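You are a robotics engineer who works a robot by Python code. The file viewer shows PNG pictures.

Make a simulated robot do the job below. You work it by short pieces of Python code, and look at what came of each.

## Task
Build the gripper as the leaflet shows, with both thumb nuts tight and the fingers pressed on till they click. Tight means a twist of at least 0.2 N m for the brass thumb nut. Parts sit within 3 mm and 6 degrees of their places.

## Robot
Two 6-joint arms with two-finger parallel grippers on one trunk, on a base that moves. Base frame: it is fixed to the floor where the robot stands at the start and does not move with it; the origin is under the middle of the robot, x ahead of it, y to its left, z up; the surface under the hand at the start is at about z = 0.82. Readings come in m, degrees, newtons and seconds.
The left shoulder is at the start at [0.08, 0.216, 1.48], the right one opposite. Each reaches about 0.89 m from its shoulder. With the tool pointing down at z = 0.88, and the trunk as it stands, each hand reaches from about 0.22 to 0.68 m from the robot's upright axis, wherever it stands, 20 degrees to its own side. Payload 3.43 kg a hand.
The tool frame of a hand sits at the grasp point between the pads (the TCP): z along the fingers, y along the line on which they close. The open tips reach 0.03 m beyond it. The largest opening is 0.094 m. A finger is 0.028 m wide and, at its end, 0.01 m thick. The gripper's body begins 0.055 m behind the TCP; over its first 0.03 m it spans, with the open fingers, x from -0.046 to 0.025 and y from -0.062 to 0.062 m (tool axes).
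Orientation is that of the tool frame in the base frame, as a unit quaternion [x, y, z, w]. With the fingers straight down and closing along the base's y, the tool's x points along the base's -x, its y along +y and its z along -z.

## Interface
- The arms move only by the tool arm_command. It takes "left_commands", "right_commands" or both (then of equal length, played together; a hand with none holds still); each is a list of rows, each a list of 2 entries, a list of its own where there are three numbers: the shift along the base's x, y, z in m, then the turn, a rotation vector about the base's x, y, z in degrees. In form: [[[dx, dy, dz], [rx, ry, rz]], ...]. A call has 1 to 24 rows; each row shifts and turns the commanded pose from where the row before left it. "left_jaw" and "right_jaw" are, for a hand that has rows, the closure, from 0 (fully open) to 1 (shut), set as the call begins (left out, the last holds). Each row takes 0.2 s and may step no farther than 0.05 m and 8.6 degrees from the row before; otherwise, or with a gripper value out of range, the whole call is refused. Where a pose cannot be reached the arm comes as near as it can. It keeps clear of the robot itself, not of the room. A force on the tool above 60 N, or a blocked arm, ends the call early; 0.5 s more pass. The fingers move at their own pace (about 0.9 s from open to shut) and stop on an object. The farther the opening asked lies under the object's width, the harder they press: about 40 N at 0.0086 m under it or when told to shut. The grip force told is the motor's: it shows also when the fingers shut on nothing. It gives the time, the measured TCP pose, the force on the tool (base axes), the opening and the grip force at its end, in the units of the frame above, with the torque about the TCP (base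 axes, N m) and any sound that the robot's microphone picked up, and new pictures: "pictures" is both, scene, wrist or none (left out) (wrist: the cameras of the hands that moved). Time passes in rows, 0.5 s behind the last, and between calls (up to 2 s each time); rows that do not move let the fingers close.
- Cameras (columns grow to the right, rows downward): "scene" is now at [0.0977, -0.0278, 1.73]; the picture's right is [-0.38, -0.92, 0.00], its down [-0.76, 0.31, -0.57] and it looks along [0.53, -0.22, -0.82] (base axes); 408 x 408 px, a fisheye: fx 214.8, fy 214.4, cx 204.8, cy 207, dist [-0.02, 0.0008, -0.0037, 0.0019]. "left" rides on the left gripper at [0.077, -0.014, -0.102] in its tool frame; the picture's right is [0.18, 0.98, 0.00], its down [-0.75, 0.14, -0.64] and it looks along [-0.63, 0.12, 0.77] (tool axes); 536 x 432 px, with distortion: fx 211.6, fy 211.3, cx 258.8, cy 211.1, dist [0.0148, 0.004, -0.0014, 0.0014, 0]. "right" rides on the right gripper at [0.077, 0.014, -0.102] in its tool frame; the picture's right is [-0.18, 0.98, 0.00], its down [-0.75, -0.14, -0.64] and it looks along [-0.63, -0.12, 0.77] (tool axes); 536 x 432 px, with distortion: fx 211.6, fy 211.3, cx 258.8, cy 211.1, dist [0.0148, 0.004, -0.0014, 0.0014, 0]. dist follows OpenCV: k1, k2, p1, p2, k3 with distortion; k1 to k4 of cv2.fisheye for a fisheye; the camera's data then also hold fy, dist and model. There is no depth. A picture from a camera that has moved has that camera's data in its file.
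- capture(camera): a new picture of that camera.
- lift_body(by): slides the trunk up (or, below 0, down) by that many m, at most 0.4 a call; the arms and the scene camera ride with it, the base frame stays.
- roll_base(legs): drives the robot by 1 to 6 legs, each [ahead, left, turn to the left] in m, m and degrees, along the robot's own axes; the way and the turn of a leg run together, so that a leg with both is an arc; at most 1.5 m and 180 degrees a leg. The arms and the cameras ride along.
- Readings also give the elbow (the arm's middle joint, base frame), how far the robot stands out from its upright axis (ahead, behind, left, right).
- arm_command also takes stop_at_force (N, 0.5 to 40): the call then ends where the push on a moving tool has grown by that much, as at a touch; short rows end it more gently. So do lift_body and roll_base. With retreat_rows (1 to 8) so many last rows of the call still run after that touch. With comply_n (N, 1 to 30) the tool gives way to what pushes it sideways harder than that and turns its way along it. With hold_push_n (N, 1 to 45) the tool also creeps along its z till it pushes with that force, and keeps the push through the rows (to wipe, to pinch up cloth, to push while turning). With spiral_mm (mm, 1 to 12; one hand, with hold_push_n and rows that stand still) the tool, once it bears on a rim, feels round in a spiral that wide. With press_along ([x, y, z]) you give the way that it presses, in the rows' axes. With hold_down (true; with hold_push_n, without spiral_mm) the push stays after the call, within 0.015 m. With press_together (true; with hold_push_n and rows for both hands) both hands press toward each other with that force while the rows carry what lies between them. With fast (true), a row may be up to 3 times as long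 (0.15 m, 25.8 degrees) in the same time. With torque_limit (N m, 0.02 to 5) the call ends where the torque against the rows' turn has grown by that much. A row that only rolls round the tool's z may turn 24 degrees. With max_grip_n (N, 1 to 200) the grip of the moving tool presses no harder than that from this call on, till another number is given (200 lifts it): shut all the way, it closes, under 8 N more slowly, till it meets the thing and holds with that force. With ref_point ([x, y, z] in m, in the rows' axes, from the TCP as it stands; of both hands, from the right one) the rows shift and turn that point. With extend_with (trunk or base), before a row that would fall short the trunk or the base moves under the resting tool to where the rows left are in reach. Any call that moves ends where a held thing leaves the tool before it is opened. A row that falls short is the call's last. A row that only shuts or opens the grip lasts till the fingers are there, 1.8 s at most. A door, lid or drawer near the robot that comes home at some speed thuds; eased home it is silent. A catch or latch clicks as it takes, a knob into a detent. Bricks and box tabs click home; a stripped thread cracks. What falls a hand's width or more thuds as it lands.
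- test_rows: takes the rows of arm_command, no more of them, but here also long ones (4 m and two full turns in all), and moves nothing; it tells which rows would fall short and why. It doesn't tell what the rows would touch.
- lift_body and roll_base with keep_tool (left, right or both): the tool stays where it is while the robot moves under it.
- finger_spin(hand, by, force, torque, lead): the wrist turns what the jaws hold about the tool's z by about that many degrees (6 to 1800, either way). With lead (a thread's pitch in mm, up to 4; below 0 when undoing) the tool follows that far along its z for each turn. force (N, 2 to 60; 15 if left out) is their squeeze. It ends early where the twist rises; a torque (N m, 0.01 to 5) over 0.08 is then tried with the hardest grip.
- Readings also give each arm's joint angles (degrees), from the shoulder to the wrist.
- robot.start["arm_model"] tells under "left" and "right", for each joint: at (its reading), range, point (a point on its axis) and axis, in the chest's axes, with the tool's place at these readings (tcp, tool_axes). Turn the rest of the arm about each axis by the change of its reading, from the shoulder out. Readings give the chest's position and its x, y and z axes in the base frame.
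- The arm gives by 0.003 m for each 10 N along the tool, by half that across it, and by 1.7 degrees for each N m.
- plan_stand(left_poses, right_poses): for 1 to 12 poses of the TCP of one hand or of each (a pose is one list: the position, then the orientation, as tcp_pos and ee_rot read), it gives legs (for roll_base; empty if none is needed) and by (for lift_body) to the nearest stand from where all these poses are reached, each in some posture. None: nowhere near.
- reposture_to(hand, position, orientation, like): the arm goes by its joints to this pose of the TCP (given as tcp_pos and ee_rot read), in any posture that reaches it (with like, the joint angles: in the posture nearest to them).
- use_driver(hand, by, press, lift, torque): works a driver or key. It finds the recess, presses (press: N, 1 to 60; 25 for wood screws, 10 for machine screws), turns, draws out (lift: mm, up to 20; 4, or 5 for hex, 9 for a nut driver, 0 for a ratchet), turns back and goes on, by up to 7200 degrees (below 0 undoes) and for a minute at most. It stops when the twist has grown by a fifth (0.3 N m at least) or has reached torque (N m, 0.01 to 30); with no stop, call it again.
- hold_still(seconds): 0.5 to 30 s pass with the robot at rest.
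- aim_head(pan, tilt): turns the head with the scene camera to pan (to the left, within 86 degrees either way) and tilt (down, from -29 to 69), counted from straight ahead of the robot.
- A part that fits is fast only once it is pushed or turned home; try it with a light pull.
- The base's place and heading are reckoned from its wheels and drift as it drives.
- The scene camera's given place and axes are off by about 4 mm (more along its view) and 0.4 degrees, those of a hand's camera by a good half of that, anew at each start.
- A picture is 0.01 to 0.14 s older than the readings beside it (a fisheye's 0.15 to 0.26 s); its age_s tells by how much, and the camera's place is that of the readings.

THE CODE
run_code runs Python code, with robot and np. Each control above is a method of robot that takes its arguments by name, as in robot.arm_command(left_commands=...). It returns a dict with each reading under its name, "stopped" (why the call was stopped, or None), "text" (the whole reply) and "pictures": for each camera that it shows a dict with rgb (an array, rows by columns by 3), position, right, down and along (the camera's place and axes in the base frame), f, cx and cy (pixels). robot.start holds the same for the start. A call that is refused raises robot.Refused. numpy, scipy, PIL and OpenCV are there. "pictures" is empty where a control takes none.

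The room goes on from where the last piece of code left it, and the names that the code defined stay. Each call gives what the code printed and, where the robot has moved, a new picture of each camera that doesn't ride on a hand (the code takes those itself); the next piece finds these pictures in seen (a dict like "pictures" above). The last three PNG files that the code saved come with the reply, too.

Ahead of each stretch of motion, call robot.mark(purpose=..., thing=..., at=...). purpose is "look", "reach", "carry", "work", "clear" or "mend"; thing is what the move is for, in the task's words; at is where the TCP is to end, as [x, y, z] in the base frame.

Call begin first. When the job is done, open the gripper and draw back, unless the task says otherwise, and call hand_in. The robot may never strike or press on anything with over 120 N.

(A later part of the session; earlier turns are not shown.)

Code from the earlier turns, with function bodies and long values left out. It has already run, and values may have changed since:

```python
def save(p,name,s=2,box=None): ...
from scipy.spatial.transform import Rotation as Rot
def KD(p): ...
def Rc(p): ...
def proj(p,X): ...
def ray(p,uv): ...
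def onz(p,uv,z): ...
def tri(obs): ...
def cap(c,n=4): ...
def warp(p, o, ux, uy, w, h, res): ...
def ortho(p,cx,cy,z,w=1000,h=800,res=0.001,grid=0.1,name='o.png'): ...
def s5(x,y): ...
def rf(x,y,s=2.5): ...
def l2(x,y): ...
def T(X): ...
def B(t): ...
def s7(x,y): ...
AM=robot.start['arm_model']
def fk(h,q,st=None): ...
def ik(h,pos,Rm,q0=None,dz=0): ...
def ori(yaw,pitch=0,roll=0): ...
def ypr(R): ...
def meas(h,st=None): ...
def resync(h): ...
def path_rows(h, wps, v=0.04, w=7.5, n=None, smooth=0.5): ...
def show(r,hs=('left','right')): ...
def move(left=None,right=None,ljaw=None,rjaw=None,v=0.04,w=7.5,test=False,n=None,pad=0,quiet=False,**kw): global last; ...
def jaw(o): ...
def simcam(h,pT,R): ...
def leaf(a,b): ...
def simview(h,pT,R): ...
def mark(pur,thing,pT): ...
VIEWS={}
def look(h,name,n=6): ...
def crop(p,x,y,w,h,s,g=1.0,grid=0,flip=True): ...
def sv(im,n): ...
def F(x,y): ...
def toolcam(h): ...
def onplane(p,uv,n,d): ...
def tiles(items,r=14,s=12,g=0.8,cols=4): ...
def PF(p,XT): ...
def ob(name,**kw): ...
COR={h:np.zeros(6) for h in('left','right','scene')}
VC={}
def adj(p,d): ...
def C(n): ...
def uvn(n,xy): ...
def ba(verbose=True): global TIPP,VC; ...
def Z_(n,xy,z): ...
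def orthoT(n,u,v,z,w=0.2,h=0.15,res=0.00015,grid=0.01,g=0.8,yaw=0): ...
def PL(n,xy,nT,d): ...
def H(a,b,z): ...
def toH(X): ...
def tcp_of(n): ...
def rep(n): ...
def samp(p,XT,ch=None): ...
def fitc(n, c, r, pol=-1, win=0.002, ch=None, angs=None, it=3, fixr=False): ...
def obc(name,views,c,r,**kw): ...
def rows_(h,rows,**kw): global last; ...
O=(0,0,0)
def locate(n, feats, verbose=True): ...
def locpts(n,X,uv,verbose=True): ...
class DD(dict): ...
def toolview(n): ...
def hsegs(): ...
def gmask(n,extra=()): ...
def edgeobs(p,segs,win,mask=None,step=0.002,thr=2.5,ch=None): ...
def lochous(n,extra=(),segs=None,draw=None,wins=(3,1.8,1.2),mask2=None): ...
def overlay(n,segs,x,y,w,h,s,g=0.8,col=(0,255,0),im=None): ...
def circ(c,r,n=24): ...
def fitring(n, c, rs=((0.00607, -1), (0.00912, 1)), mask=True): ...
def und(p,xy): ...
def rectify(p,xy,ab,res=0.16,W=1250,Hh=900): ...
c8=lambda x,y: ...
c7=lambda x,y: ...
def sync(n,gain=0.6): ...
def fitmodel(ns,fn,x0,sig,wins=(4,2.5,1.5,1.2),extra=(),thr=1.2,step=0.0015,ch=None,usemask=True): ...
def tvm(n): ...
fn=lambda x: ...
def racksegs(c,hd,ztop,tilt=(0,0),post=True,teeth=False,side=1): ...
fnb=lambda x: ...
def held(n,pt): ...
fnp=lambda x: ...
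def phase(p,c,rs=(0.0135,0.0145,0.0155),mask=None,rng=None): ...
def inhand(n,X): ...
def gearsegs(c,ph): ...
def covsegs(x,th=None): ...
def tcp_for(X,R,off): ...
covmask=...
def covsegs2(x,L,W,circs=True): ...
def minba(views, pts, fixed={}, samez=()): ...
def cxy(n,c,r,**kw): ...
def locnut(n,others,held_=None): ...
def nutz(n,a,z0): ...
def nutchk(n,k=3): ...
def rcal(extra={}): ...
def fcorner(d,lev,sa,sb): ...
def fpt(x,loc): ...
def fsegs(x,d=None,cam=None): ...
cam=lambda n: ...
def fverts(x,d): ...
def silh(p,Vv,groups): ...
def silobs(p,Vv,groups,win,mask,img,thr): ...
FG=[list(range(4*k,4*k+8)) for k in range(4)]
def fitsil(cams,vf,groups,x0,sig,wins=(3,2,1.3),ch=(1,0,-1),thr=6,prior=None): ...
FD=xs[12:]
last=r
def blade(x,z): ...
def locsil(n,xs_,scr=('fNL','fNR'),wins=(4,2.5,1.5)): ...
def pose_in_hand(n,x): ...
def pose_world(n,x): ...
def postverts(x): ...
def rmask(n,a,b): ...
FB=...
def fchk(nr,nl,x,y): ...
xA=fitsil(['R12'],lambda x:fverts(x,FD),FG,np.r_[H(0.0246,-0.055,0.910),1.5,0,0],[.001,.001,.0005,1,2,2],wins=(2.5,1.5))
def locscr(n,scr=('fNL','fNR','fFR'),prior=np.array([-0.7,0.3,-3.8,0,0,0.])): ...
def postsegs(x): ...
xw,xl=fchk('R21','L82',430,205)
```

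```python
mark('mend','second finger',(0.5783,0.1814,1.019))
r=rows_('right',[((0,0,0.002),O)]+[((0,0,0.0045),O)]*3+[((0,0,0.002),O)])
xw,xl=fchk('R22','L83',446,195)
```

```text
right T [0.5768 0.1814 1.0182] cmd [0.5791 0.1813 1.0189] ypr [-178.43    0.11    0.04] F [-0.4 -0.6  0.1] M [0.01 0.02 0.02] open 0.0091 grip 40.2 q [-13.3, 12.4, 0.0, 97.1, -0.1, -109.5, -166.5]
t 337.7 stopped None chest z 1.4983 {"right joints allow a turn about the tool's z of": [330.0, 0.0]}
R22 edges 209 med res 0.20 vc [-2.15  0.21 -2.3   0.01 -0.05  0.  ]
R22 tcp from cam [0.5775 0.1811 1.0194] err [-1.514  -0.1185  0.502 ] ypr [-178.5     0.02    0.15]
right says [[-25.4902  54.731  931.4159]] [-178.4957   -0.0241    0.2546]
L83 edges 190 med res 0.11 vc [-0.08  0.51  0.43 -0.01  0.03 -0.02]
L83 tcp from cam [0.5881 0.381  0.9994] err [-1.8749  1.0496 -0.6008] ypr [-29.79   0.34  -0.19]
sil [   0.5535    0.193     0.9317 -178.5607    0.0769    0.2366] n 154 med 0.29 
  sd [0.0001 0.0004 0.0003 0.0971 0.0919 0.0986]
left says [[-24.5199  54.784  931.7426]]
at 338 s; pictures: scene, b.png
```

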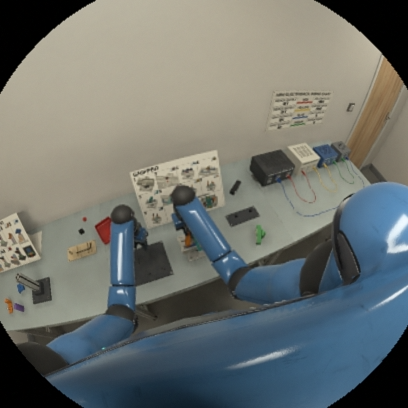

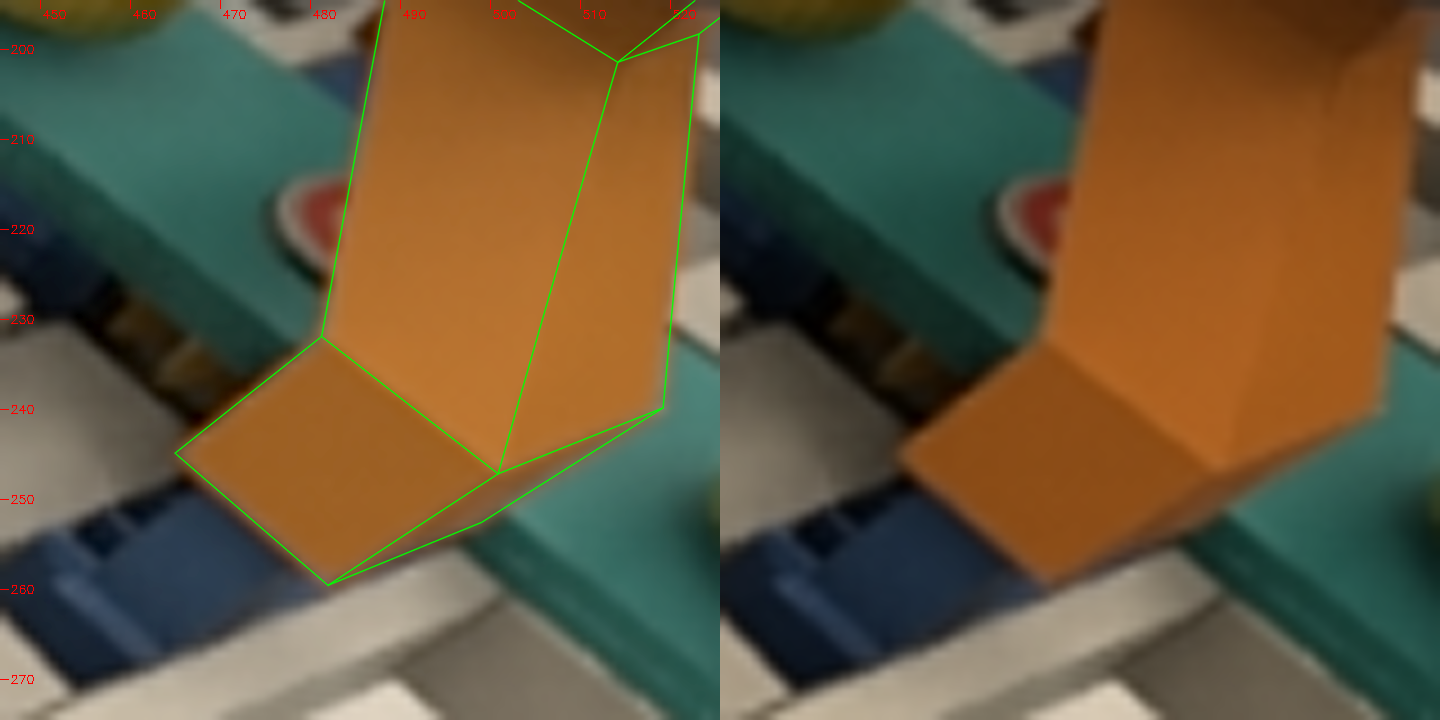

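```python
mark('work','second finger',(0.5783,0.1814,0.997))
r=rows_('right',[((0.0002,0,-0.001),O)]*2+[((0,0,-0.001),O)]*2+[((0,0,-0.002),O)]*6+[((0,0,-0.001),O)]*10,stop_at_force=8)
xw,xl=fchk('R23','L84',430,205)
```

```text
right T [0.5793 0.1818 0.9972] cmd [0.5789 0.1812 0.9966] ypr [-178.43    0.11    0.04] F [ 0.  -0.5  1.3] M [0.02 0.01 0.02] open 0.0091 grip 40.1 q [-13.3, 11.8, 0.0, 93.8, 0.0, -105.7, -166.5]
t 342.5 stopped stopped in row 20 (right hand): the force on the tool changed by as much as was asked; the commanded pose now lies on the row's line, as far along as the tool got chest z 1.4982 {"right joints allow a turn about the tool's z of": [330.0, 0.0], 'heard': 'snap', 'stopped in row 20 (right hand)': "the force on the tool changed by as much as was asked; the commanded pose now lies on the row's line, as far along as the tool got"}
R23 edges 187 med res 0.21 vc [-1.19  0.45 -2.39  0.01 -0.02  0.02]
R23 tcp from cam [0.5782 0.1816 0.9976] err [-0.7291  0.4528  0.96  ] ypr [-178.56    0.02    0.01]
right says [[-24.8078  55.4295 909.6054]] [-178.5593   -0.0238    0.1114]
L84 edges 157 med res 0.12 vc [-0.05  0.48  0.28 -0.01  0.02 -0.03]
L84 tcp from cam [0.588  0.3811 0.9995] err [-1.9803  1.1064 -0.4992] ypr [-29.79   0.34  -0.19]
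sil [   0.554     0.1937    0.9103 -178.5809    0.0313    0.1068] n 134 med 0.31 
  sd [0.0001 0.0004 0.0004 0.0978 0.0945 0.0989]
left says [[-23.9439  55.4291 910.261 ]]
at 342 s; pictures: scene, b.png
```

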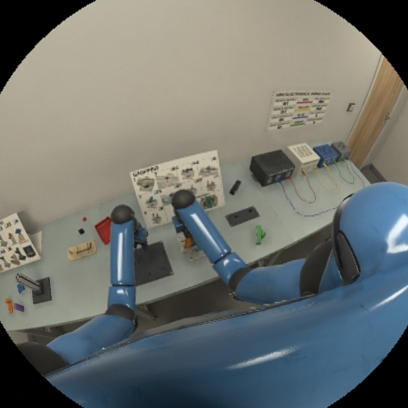

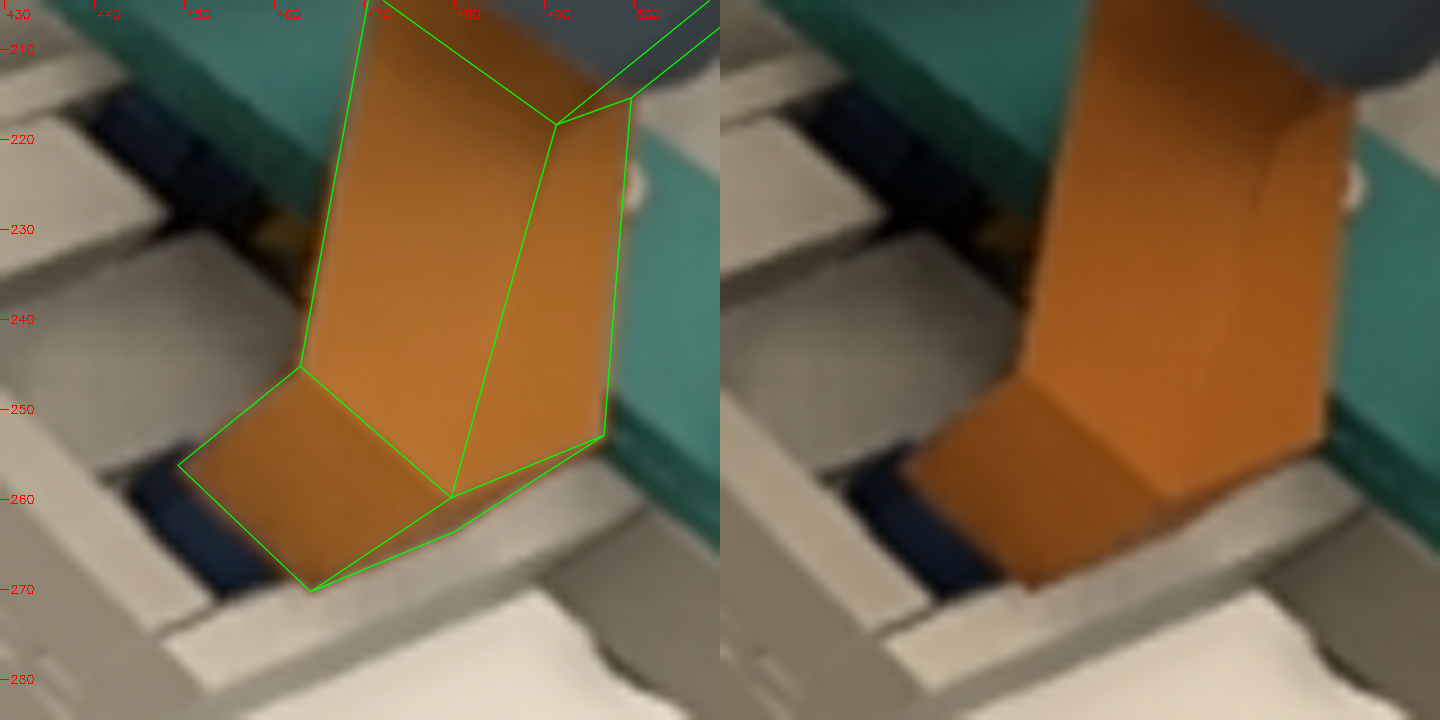

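```python
xB=xl.copy(); xBr=xw.copy()
r=rows_('right',[((0,0,0.0006),O)]*3+[(O,O)]*2)
xw,xl=fchk('R24','L85',430,205)
```

```text
right T [0.5771 0.1807 0.9987] cmd [0.5789 0.1812 0.9984] ypr [-178.43   -0.11   -0.04] F [ 0.3  0.5 -1.1] M [ 0.09 -0.11 -0.01] open 0.0091 grip 39.7 q [-13.2, 11.6, 0.0, 94.2, 0.0, -105.8, -166.5]
t 344.0 stopped None chest z 1.4982 {'left_mean force': [-0.11, -0.06, 0.07], 'right_mean force': [0.56, 0.13, -1.34], "right joints allow a turn about the tool's z of": [330.0, 0.0]}
R24 edges 191 med res 0.21 vc [-1.21  0.61 -1.32 -0.01 -0.03  0.02]
R24 tcp from cam [0.5778 0.1812 0.9983] err [-1.1154  0.0942 -0.1416] ypr [-178.54   -0.18    0.08]
right says [[-24.8924  54.9654 910.2037]] [-178.5364    0.1793    0.1767]
L85 edges 162 med res 0.19 vc [ 0.17  0.56  0.33 -0.02  0.02 -0.04]
L85 tcp from cam [0.5882 0.3813 0.9995] err [-1.8094  1.2709 -0.4808] ypr [-29.78   0.35  -0.2 ]
sil [   0.5539    0.1932    0.9108 -178.5593    0.2373    0.1715] n 135 med 0.31 
  sd [0.0001 0.0004 0.0004 0.0978 0.0946 0.099 ]
left says [[-24.0994  54.9486 910.8135]]
at 344 s; pictures: scene, b.png
```

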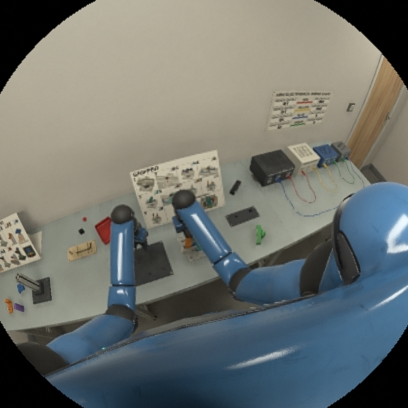

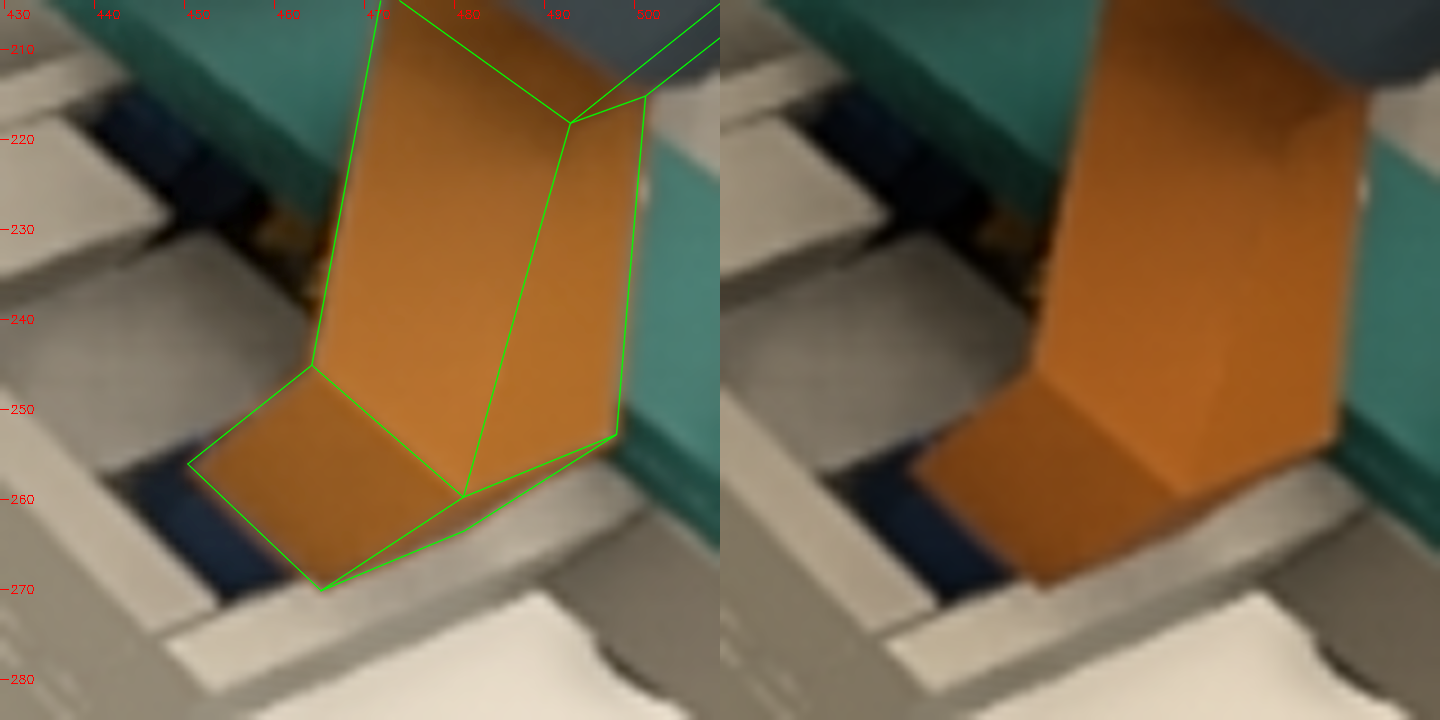

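```python
r=rows_('right',[((0,0,0.0007),O)]+[(O,O)]*2)
```

```text
right T [0.5772 0.1805 0.9988] cmd [0.5789 0.1812 0.9991] ypr [-178.54   -0.07   -0.15] F [ 0.3 -0.2 -4.3] M [ 0.11 -0.04  0.01] open 0.0091 grip 40.1 q [-13.2, 11.7, 0.0, 94.2, 0.1, -105.8, -166.5]
t 344.7 stopped None chest z 1.4982 {'left_mean force': [0.12, -0.08, -0.3], 'right_mean force': [-0.3, 0.28, -3.81], "right joints allow a turn about the tool's z of": [330.0, 0.0]}
at 345 s; pictures: scene
```

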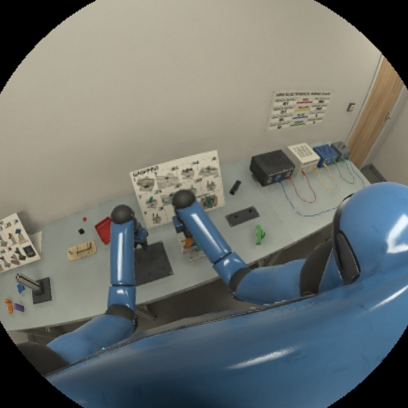

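```python
r=rows_('right',[((0,0,-0.0011),O)]*2)
mark('clear','second finger',(0.5789,0.1812,1.042))
r=rows_('right',[(O,O)]+[((0,0,0.005),O)]+[((0,0,0.0135),O)]*3,right_jaw=jaw(0.026))
look('right','R25',4); look('left','L86',4)
sv(np.hstack([crop(VIEWS['R25'],0,0,536,432,1.5),crop(VIEWS['L86'],0,0,536,432,1.5)]),'a.png')
```

```text
right T [0.5772 0.1811 0.9986] cmd [0.5789 0.1812 0.9969] ypr [-178.54   -0.      0.  ] F [-0.5 -0.3 -0.5] M [ 0.   -0.05  0.02] open 0.0091 grip 40.2 q [-13.3, 11.7, 0.0, 94.0, -0.1, -105.7, -166.5]
t 345.4 stopped None chest z 1.4983 {"right joints allow a turn about the tool's z of": [330.0, 0.0]}
right T [0.5777 0.1818 1.0403] cmd [0.5789 0.1812 1.0424] ypr [-178.54   -0.      0.  ] F [ 0.7 -0.7 -0.3] M [0. 0. 0.] open 0.0258 grip 0.0 q [-13.3, 13.3, 0.0, 99.9, -0.1, -113.3, -166.5]
t 347.5 stopped None chest z 1.4982 {"right joints allow a turn about the tool's z of": [330.0, 0.0]}
at 347 s; pictures: scene, a.png
```

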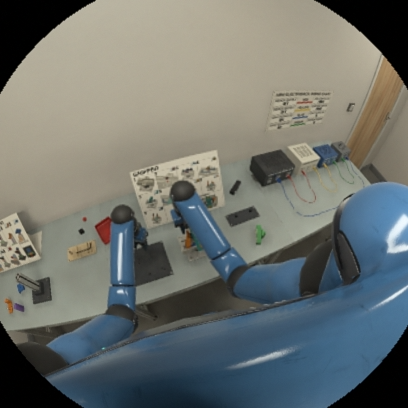

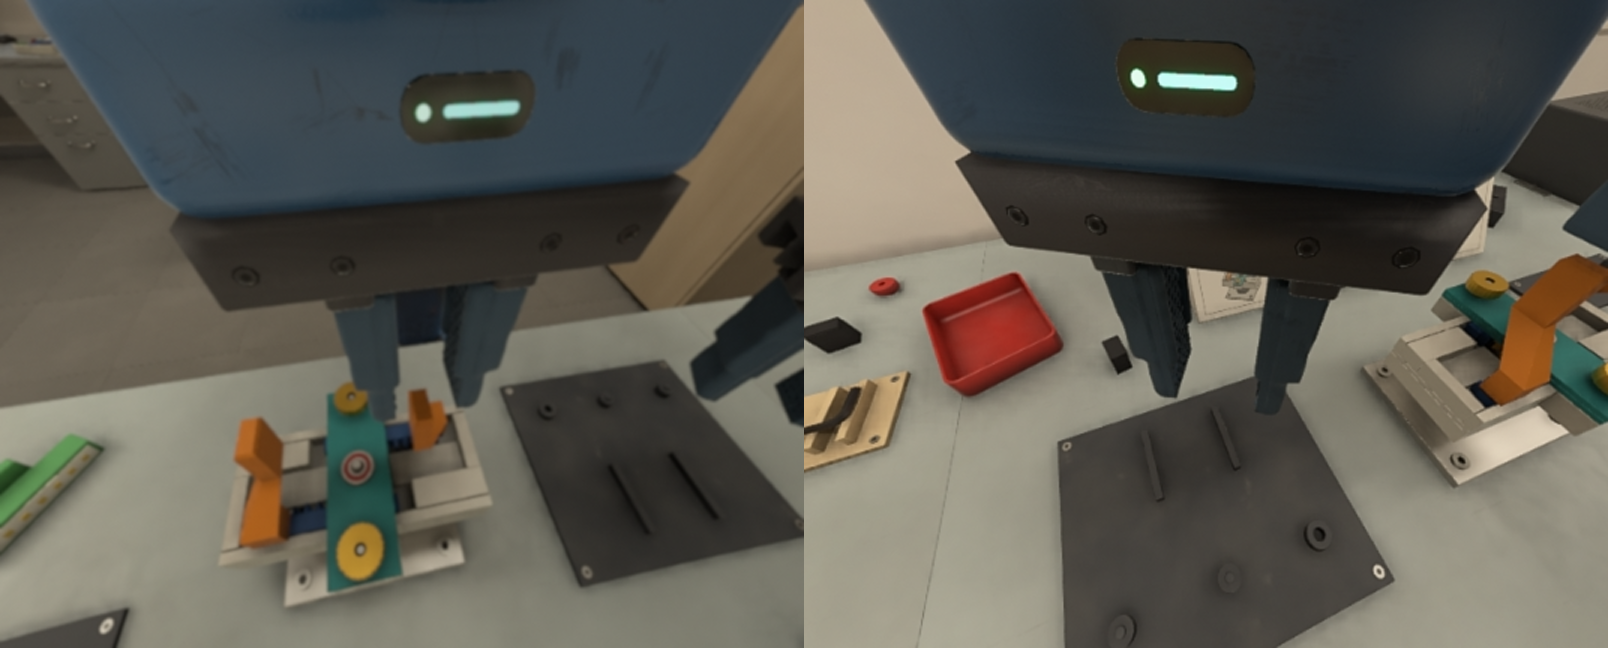

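```python
VC['R25']=VC['R24'].copy(); lochous('R25',FB,mask2=covmask('R25'),wins=(3,2,1.5))
VIEWS['L86'].update({k:VIEWS['L72'][k] for k in('position','right','down','along')}); VC['L86']=VC['L85'].copy()
m=gmask('L86'); lochous('L86',mask2=covmask('L86')|m,wins=(1.8,1.2))
xB2=fitsil([(C('L86'),m),(C('R25'),gmask('R25'))],lambda x:fverts(x,FD),FG,xB,[.002,.002,.002,1,1,1],wins=(2.5,1.5))
xA2=fitsil([(C('R25'),gmask('R25'))],lambda x:fverts(x,FD),FG,xA,[.002,.002,.0003,1,1,1],wins=(2.5,1.5))
print('B',toH(xB2[:3])*1e3,xB2[3:],'blade',toH(blade(xB2,83))*1e3)
print('A',toH(xA2[:3])*1e3,xA2[3:],'blade',toH(blade(xA2,83))*1e3, toH(blade(xA,83))*1e3)
print(FD)
sv(overlay('R25',fsegs(xB2,cam=cam('R25'))+fsegs(xA2,cam=cam('R25')),140,240,200,140,7),'a.png')
sv(np.hstack([crop(VIEWS['L86'],180,205,60,60,12,g=0.6),crop(VIEWS['L86'],0,190,60,60,12,g=0.6)]),'b.png')
```

```text
R25 edges 204 med res 0.22 vc [ 0.    0.29 -1.45  0.01  0.    0.02]
R25 tcp from cam [0.578  0.1811 1.0418] err [-0.9392 -0.073  -0.604 ] ypr [-178.53   -0.07    0.09]
L86 edges 175 med res 0.11 vc [ 0.04  0.52  0.35 -0.01  0.02 -0.03]
L86 tcp from cam [0.5881 0.3812 0.9995] err [-1.8747  1.1587 -0.5215] ypr [-29.79   0.34  -0.19]
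sil [   0.5544    0.1934    0.9102 -178.5118    0.7409    0.2318] n 381 med 0.28 
  sd [0.0001 0.0002 0.0001 0.3511 0.1468 0.2277]
sil [ 0.6047  0.0836  0.9094  3.1221 -0.0354 -0.0061] n 253 med 0.30 
  sd [0.0002 0.0001 0.0003 0.368  0.2098 0.1623]
B [[-23.5986  55.1655 910.2329]] [-178.5118    0.7409    0.2318] blade [[ -0.401   42.6303 993.5912]]
A [[ 23.8289 -55.9191 909.4437]] [ 3.1221 -0.0354 -0.0061] blade [[ -0.8533 -43.7378 992.4273]] [[  0.8821 -42.4656 992.8739]]
[ 8.2305 10.4043 20.3347 24.2761 12.8663  9.8737  5.0629 45.1585 80.9874]
at 347 s; pictures: a.png, b.png
```

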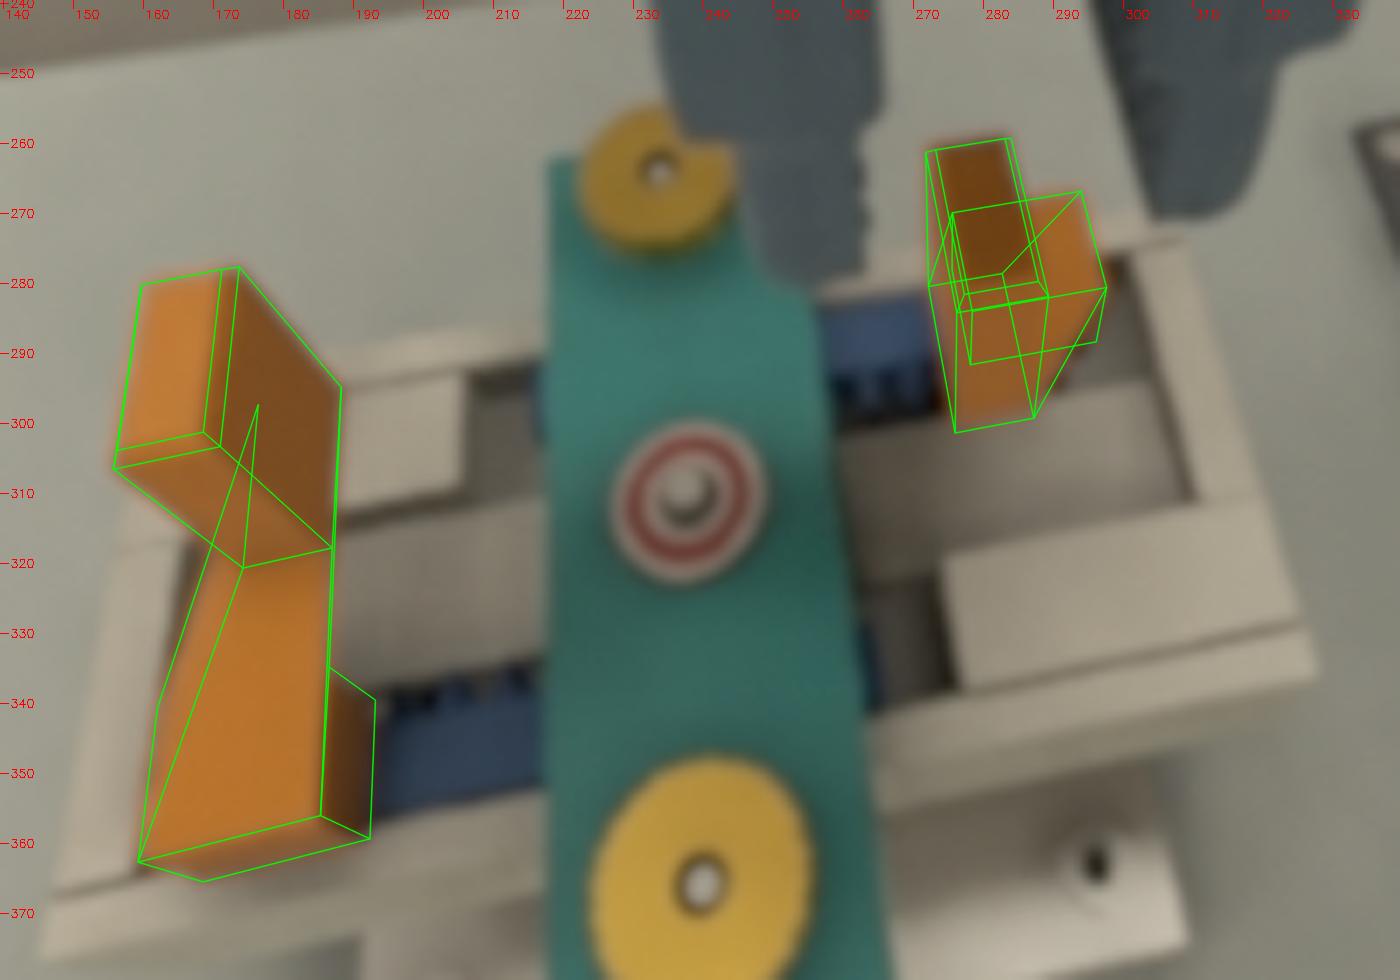

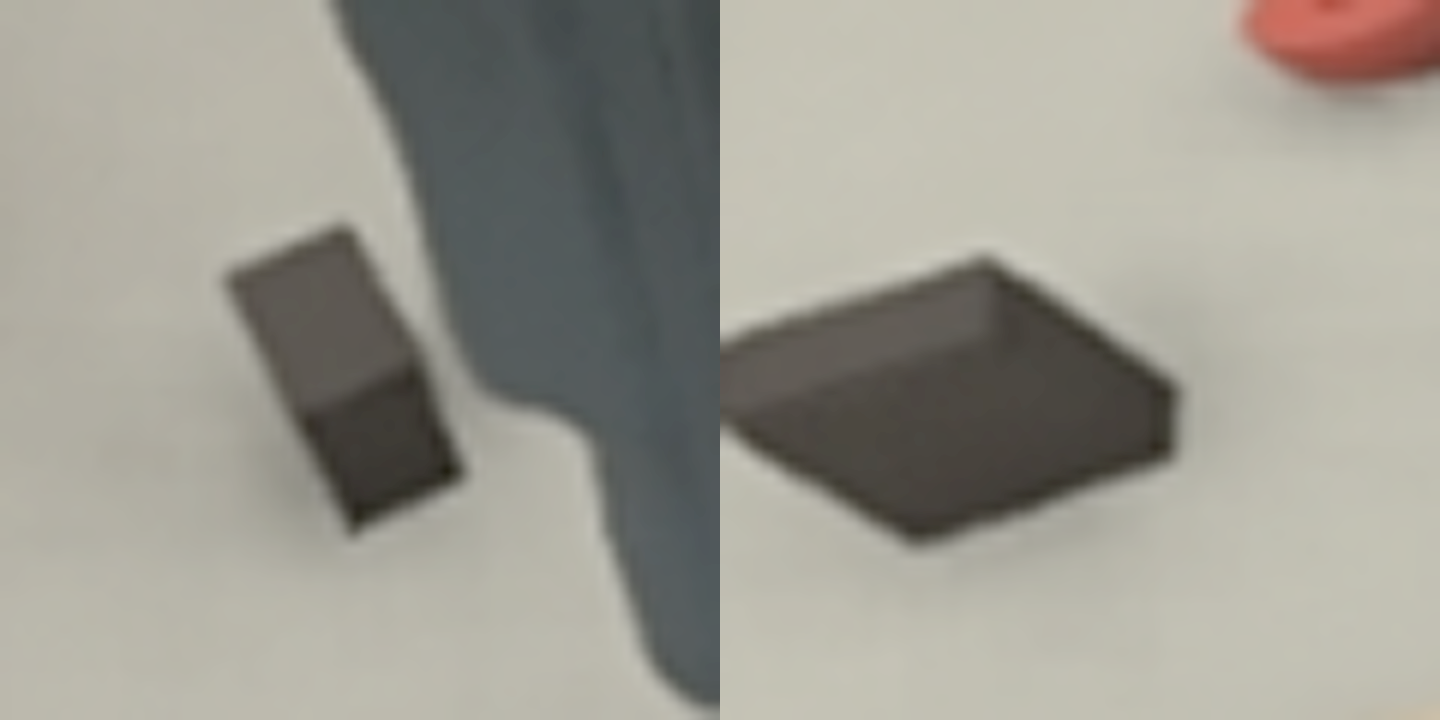

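```python
print(FG)
P1=np.array([0.735,0.440,0.833]); P2=np.array([0.858,0.72,0.833])
for n in VIEWS:
    if n[0] in 'LR':
        try:
            c=C(n); q=PF(n,np.array([P1,P2])) if False else proj(c,B(np.array([P1,P2])))
            d=(B(np.array([P1,P2]))-np.array(c['position']))@np.array(c['along'])
            q=np.array([535,431])-q
            s=['%d,%d d%.2f'%(q[i,0],q[i,1],np.linalg.norm(B([P1,P2][i])-np.array(c['position']))) if d[i]>0 and 5<q[i,0]<530 and 150<q[i,1]<425 else '-' for i in range(2)]
            if s!=['-','-']: print(n,n in VC,s,np.round(T(np.array(c['position'])),3))
        except Exception as e: print(n,e)
```

```text
[[0, 1, 2, 3, 4, 5, 6, 7], [4, 5, 6, 7, 8, 9, 10, 11], [8, 9, 10, 11, 12, 13, 14, 15], [12, 13, 14, 15, 16, 17, 18, 19]]
L1 True ['402,277 d0.34', '234,187 d0.41'] [0.578 0.577 1.101]
L3 True ['58,229 d0.46', '-'] [0.513 0.128 1.094]
L4 True ['232,178 d0.34', '-'] [0.473 0.393 1.041]
L19 True ['160,170 d0.44', '-'] [0.477 0.177 1.066]
L20 True ['155,161 d0.43', '-'] [0.477 0.176 1.045]
L21 True ['166,180 d0.45', '-'] [0.477 0.177 1.085]
L24 True ['86,185 d0.49', '-'] [0.533 0.066 1.075]
L25 True ['81,178 d0.48', '-'] [0.532 0.068 1.06 ]
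L26 True ['75,171 d0.47', '-'] [0.532 0.068 1.045]
L27 True ['92,190 d0.49', '-'] [0.532 0.068 1.085]
L31 True ['124,174 d0.45', '-'] [0.503 0.124 1.063]
L32 True ['122,170 d0.45', '-'] [0.5   0.124 1.055]
L33 True ['117,164 d0.45', '-'] [0.501 0.123 1.043]
L34 True ['131,180 d0.46', '-'] [0.499 0.123 1.077]
L35 True ['104,287 d0.21', '-'] [0.597 0.476 0.985]
L36 False ['87,276 d0.20', '-'] [0.598 0.475 0.968]
L37 True ['124,175 d0.46', '-'] [0.503 0.123 1.066]
L38 True ['122,173 d0.45', '-'] [0.504 0.122 1.062]
L39 True ['116,164 d0.45', '-'] [0.503 0.122 1.043]
L40 True ['117,164 d0.45', '-'] [0.503 0.124 1.043]
L41 True ['117,164 d0.45', '-'] [0.503 0.123 1.043]
L42 True ['127,181 d0.46', '-'] [0.505 0.124 1.077]
L46 True ['38,227 d0.44', '-'] [0.501 0.152 1.064]
L47 True ['33,225 d0.43', '-'] [0.503 0.15  1.057]
L48 True ['29,221 d0.43', '-'] [0.502 0.152 1.05 ]
L49 True ['27,221 d0.43', '-'] [0.503 0.152 1.049]
L50 True ['45,234 d0.44', '-'] [0.503 0.151 1.077]
L51 True ['486,159 d0.33', '-'] [0.493 0.621 0.97 ]
L52 True ['503,150 d0.33', '-'] [0.493 0.628 0.959]
L55 True ['105,195 d0.43', '-'] [0.55  0.125 1.067]
L56 True ['103,195 d0.43', '-'] [0.553 0.125 1.065]
L57 True ['100,191 d0.43', '-'] [0.553 0.124 1.058]
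L59 True ['102,189 d0.43', '-'] [0.55  0.124 1.056]
L60 True ['102,190 d0.43', '-'] [0.55  0.125 1.058]
L64 True ['144,161 d0.49', '-'] [0.453 0.124 1.071]
L65 True ['141,161 d0.49', '-'] [0.455 0.12  1.069]
L66 True ['140,158 d0.48', '-'] [0.456 0.121 1.063]
L67 True ['140,157 d0.48', '-'] [0.454 0.121 1.058]
L70 True ['75,185 d0.47', '-'] [0.452 0.143 1.054]
L71 True ['210,233 d0.35', '18,221 d0.54'] [0.514 0.408 1.1  ]
R7 True ['42,254 d0.50', '-'] [0.505 0.114 1.127]
L72 True ['210,233 d0.35', '18,221 d0.54'] [0.514 0.408 1.1  ]
R8 True ['41,253 d0.49', '-'] [0.508 0.113 1.124]
L73 True ['210,233 d0.35', '18,221 d0.54'] [0.514 0.408 1.1  ]
R9 True ['26,245 d0.48', '-'] [0.507 0.111 1.102]
L74 True ['210,233 d0.35', '18,221 d0.54'] [0.514 0.408 1.1  ]
R10 True ['25,244 d0.48', '-'] [0.507 0.113 1.103]
L75 True ['209,233 d0.35', '18,221 d0.54'] [0.514 0.408 1.1  ]
R11 True ['26,244 d0.48', '-'] [0.508 0.112 1.103]
L76 True ['210,233 d0.35', '18,221 d0.54'] [0.514 0.408 1.1  ]
R12 True ['48,259 d0.50', '-'] [0.508 0.11  1.141]
L77 True ['210,233 d0.35', '18,221 d0.54'] [0.514 0.408 1.1  ]
L78 True ['210,233 d0.35', '18,221 d0.54'] [0.514 0.408 1.1  ]
L79 True ['210,233 d0.35', '18,221 d0.54'] [0.514 0.408 1.1  ]
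L80 True ['210,233 d0.35', '18,221 d0.54'] [0.514 0.408 1.1  ]
L81 True ['210,233 d0.35', '18,221 d0.54'] [0.514 0.408 1.1  ]
L82 True ['210,233 d0.35', '19,221 d0.54'] [0.514 0.408 1.1  ]
L83 True ['210,233 d0.35', '18,221 d0.54'] [0.514 0.408 1.1  ]
L84 True ['210,233 d0.35', '18,221 d0.54'] [0.514 0.408 1.1  ]
L85 True ['210,233 d0.35', '19,221 d0.54'] [0.514 0.408 1.1  ]
L86 True ['210,233 d0.35', '18,221 d0.54'] [0.514 0.408 1.1  ]
at 347 s; pictures: none, as the robot has not moved
```

```python
def pverts(x,d):
    # x: bottom centre (bench) + yaw,pitch,roll ; d: length,width,height (m)
    R=Rot.from_euler('ZYX',x[3:6],degrees=True).as_matrix()
    return np.array(x[:3])+np.array([[c[0]*d[0]/2,c[1]*d[1]/2,z*d[2]] for z in(0,1) for c in[(1,1),(-1,1),(-1,-1),(1,-1)]])@R.T
PG=[list(range(8))]
def psegs(x,d):
    V=pverts(x,d); return [(V[i],V[j]) for i,j in[(0,1),(1,2),(2,3),(3,0),(4,5),(5,6),(6,7),(7,4),(0,4),(1,5),(2,6),(3,7)]]
DK=(-.33,-.33,-.33)
vs=['L1','L3','L35','L46','L50','L72','L86','R7','R12']
y=fitsil(vs,lambda y:pverts([y[0],y[1],y[2],y[3],0,0],y[4:7]),PG,[0.735,0.440,0.821,14.7,.026,.017,.024],[.005,.005,.002,5,.004,.004,.004],wins=(3,2,1.5),ch=DK,thr=8)
print(y*[1e3,1e3,1e3,1,1e3,1e3,1e3])
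PD=y[4:7].copy(); p1=np.r_[y[:4],0,0]
ims=[]
for n in vs:
    q=PF(C(n),[p1[:3]+[0,0,.012]])[0].astype(int); ims.append(overlay(n,psegs(p1,PD),q[0]-30,q[1]-30,60,60,6,0.6))
sv(np.vstack([np.hstack(ims[i:i+3]) for i in(0,3,6)]),'a.png')
y2=fitsil(['L86','L72'],lambda y:pverts([y[0],y[1],p1[2],y[2],0,0],PD),PG,[0.858,0.72,-73],[.01,.01,10],wins=(5,3,2),ch=DK,thr=8)
p2=np.r_[y2[:2],p1[2],y2[2],0,0]
sv(np.hstack([overlay('L86',psegs(p2,PD),-10,190,60,60,10,0.6),crop(VIEWS['L36'],50,240,75,75,8,0.5)]),'b.png')
```

```text
sil [ 0.7297  0.4433  0.8201 13.895   0.0261  0.0165  0.0273] n 652 med 0.22 
  sd [0.0001 0.0001 0.0001 0.3532 0.0002 0.0001 0.0002]
[729.7079 443.253  820.0841  13.895   26.054   16.4945  27.3256]
sil [  0.8536   0.7176 -74.6652] n 132 med 0.10 
  sd [0.0002 0.0002 1.9084]
at 347 s; pictures: a.png, b.png
```

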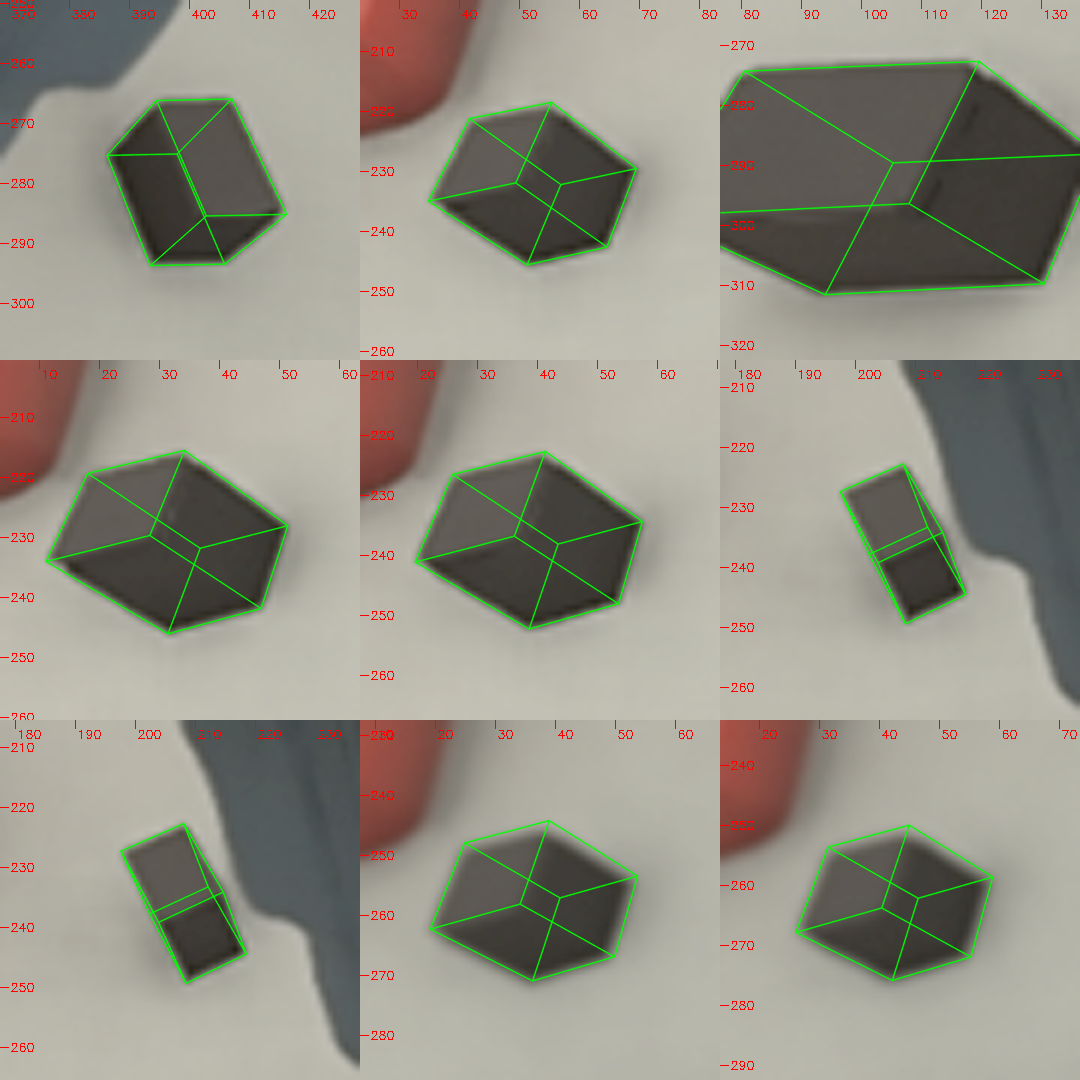

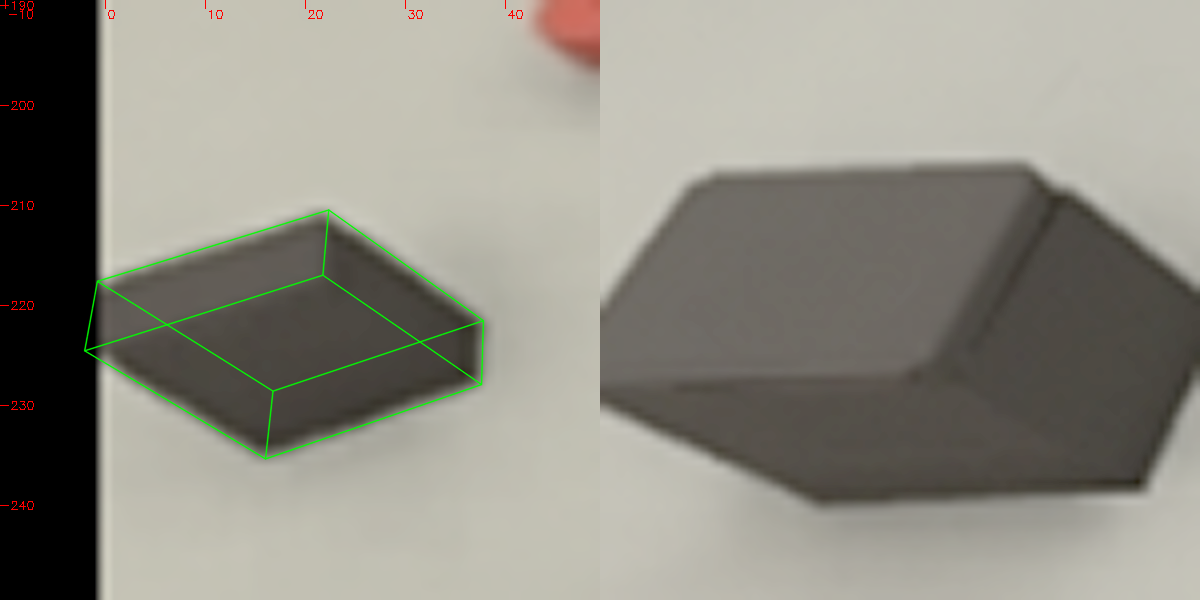

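```python
cz=last['chest position'][2]
def padtcp(pc,R,off=0.020): return np.array(pc)-T(R[:,2])*off
q0=[0,30,0,60,0,-90,0]
for ch in(1.26,1.28,1.30,1.34,1.38,1.40,1.42,1.45):
    R2=ori(15.3,30); R2p=ori(-88.5,30)
    out=[]
    for nm,p,R in(('p1',[.7297,.4433,.857],ori(13.9)),('A hov',H(0,-.043,1.036),ori(1.5)),('A',H(0,-.043,1.005),ori(1.5)),('p2',padtcp([.8536,.7176,.840],R2),R2),('B hov',padtcp(np.ravel(H(0,.0426,1.02)),R2p),R2p)):
        q,ok=ik('left',B(np.ravel(p)),R,q0,ch-cz); out.append('%s %s e%.0f w%.0f'%(nm,'ok' if ok else 'NO',q[3],q[5]))
    print(ch,out)
print(AM['left']['range'])
tcR=adj(toolcam('right'),COR['right'])
for p,R in (([.62,-.15,1.19],ori(45,30)),([.62,-.15,1.19],ori(70,30)),([.64,-.15,1.18],ori(90,25)),([.66,-.2,1.16],ori(60,0)),([.6,-.15,1.19],ori(55,25))):
    q,ok=ik('right',B(p),R,[-50,30,0,90,0,-100,-80]); s=[]
    for ch in(1.38,1.42):
        for b in(-.043,.043):
            X=B(np.ravel(H(0,b,.993))); xt=R.T@(X-B(np.array(p)+[0,0,ch-cz])); s.append(np.round(np.array([535,431])-proj(tcR,[xt])[0]))
    print(p,np.round(ypr(R)),q,ok,s)
sv(np.hstack([crop(VIEWS['L1'],100,150,220,170,4,0.7,20),crop(VIEWS['L86'],0,160,170,170,4,0.7,20)]),'a.png')
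```

```text
1.26 ['p1 ok e66 w-106', 'A hov NO e74 w-128', 'A NO e73 w-124', 'p2 ok e44 w-63', 'B hov NO e106 w-122']
1.28 ['p1 ok e63 w-103', 'A hov NO e74 w-126', 'A NO e73 w-122', 'p2 ok e39 w-59', 'B hov NO e105 w-120']
1.3 ['p1 ok e60 w-100', 'A hov NO e73 w-123', 'A NO e72 w-120', 'p2 ok e32 w-54', 'B hov NO e104 w-118']
1.34 ['p1 ok e53 w-93', 'A hov NO e71 w-118', 'A ok e69 w-114', 'p2 NO e12 w-39', 'B hov ok e102 w-112']
1.38 ['p1 ok e43 w-84', 'A hov ok e68 w-113', 'A ok e66 w-109', 'p2 NO e12 w-33', 'B hov ok e99 w-107']
1.4 ['p1 ok e36 w-79', 'A hov ok e67 w-110', 'A ok e63 w-106', 'p2 NO e12 w-30', 'B hov ok e98 w-104']
1.42 ['p1 ok e25 w-71', 'A hov ok e65 w-108', 'A ok e61 w-103', 'p2 NO e12 w-28', 'B hov ok e96 w-102']
1.45 ['p1 NO e12 w-60', 'A hov ok e61 w-103', 'A ok e56 w-98', 'p2 NO e12 w-25', 'B hov ok e92 w-97']
[[-107.0, 107.0], [-66.0, 124.0], [0.0, 0.0], [2.0, 147.0], [-164.0, 164.0], [-115.0, 115.0], [-172.0, 172.0]]
[0.62, -0.15, 1.19] [45. 30.  0.] [  39.3   29.     0.    99.4   34.6 -119.2  -62.9] False [array([105., 269.]), array([ 82., 254.]), array([116., 295.]), array([ 93., 277.])]
[0.62, -0.15, 1.19] [70. 30.  0.] [  38.9   35.1    0.    88.3   36.7 -126.9  -85.5] False [array([187., 236.]), array([179., 222.]), array([192., 258.]), array([184., 240.])]
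[0.64, -0.15, 1.18] [90. 25. -0.] [  34.7   41.     0.    77.    27.1 -129.  -107.8] False [array([224., 207.]), array([225., 192.]), array([228., 227.]), array([228., 210.])]
[0.66, -0.2, 1.16] [60. -0.  0.] [  30.5   40.7    0.    77.4    0.  -118.1  -88.8] False [array([ 80., 147.]), array([ 65., 122.]), array([101., 172.]), array([ 85., 147.])]
[0.6, -0.15, 1.19] [55. 25.  0.] [  39.    29.9    0.    99.6   31.5 -126.1  -72.6] False [array([155., 235.]), array([137., 220.]), array([163., 257.]), array([145., 240.])]
at 347 s; pictures: a.png
```

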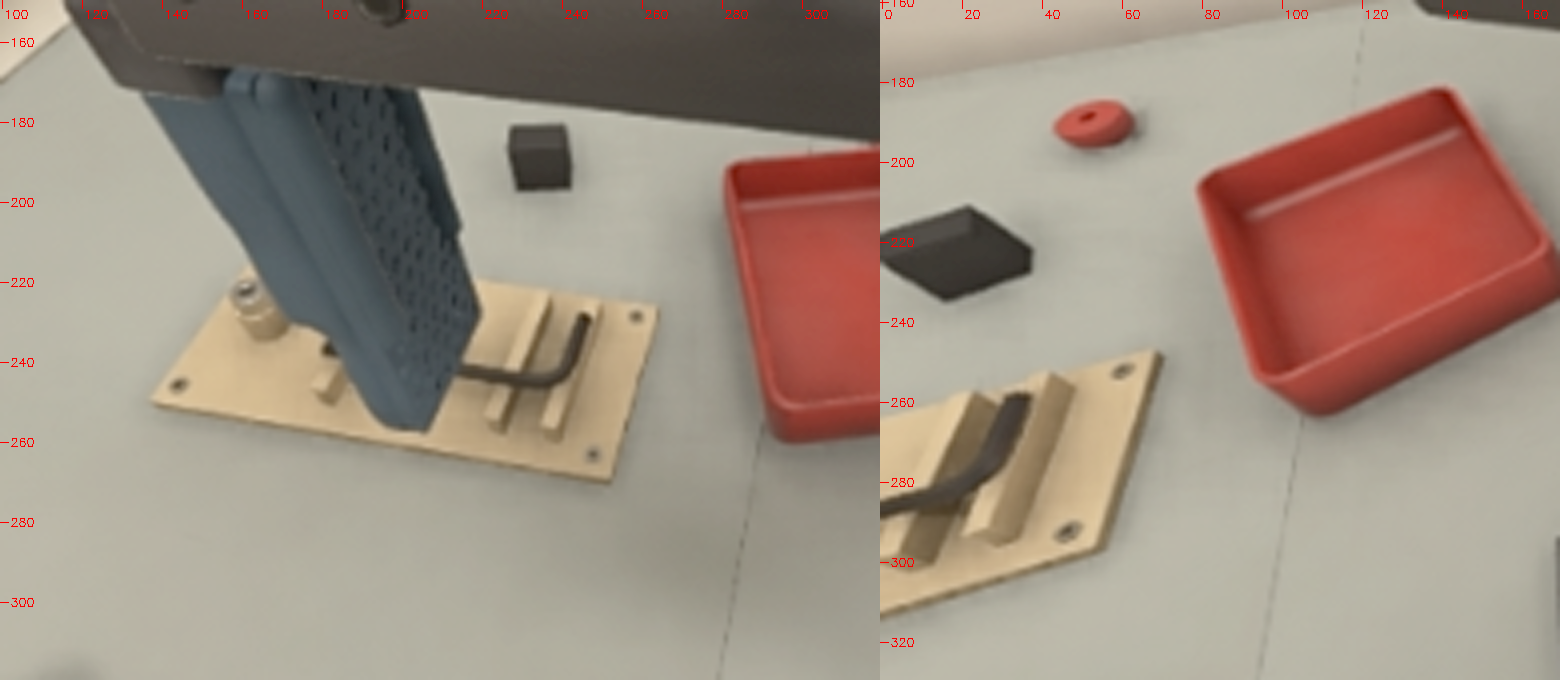

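```python
WR=[([.65,.14,1.07],ori(160)),([.665,-.02,1.09],ori(100,5)),([.635,-.16,1.165],ori(38,30))]
WL=[([.7297,.4433,1.028],ori(13.9))]
q=last['right_joint angles']
for p,R in WR:
    q,ok=ik('right',B(p),R,q); print(q,ok)
p,R=WR[-1]
for b in(-.043,.043):
    for z in(.99,.91):
        X=B(np.ravel(H(0,b,z))); xt=R.T@(X-B(np.array(p)+[0,0,1.38-cz])); print(np.round(np.array([535,431])-proj(tcR,[xt])[0]))
move(left=WL,right=WR,test=True);
```

```text
[  -6.5   24.1    0.    89.4    0.  -113.5 -151.8] True
[  13.9   28.8    0.    85.2    5.1 -115.8 -110. ] False
[  38.9   27.8    0.    96.3   31.5 -112.3  -59.9] True
[ 43. 274.]
[ 75. 331.]
[ 13. 260.]
[ 44. 311.]
21 rows; right hand would fall short: row 12, 13, 15 (row 12: joint 5 at its end (1 is at the shoulder); short by 0.019 m and 7.0 degrees; another posture of the arm reaches the last pose; with extend_with the robot looks for a place from which the rows are in reach)
at 347 s; pictures: scene
```

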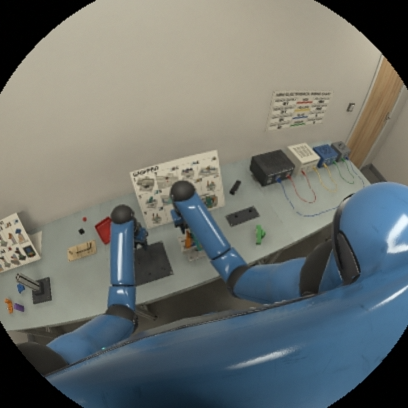

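```python
WR=[([.65,.14,1.06],ori(160)),([.665,-.04,1.07],ori(90,0)),([.635,-.15,1.155],ori(42,30))]
q=last['right_joint angles']
for p,R in WR:
    q,ok=ik('right',B(p),R,q); print(q,ok)
p,R=WR[-1]
for b in(-.043,.043):
    for z in(1.02,.99,.91):
        X=B(np.ravel(H(0,b,z))); xt=R.T@(X-B(np.array(p)+[0,0,1.38-cz])); print(np.round(np.array([535,431])-proj(tcR,[xt])[0]))
move(left=WL,right=WR,test=True);
print(FB)
sv(crop(VIEWS['R12'],0,0,536,432,2,0.8,40),'a.png')
```

```text
[  -6.5   23.6    0.    88.2    0.  -111.8 -151.8] True
[  14.2   27.6    0.    83.7    0.  -111.3 -102.5] True
[  38.1   27.3    0.    95.2   32.  -112.4  -63.3] True
[ 51. 233.]
[ 64. 258.]
[ 93. 315.]
[ 27. 223.]
[ 39. 245.]
[ 66. 295.]
21 rows; every row is in reach
[(-0.035, 0.012, -0.025, 0.006, 0.0, 0.09)]
at 347 s; pictures: scene, a.png
```

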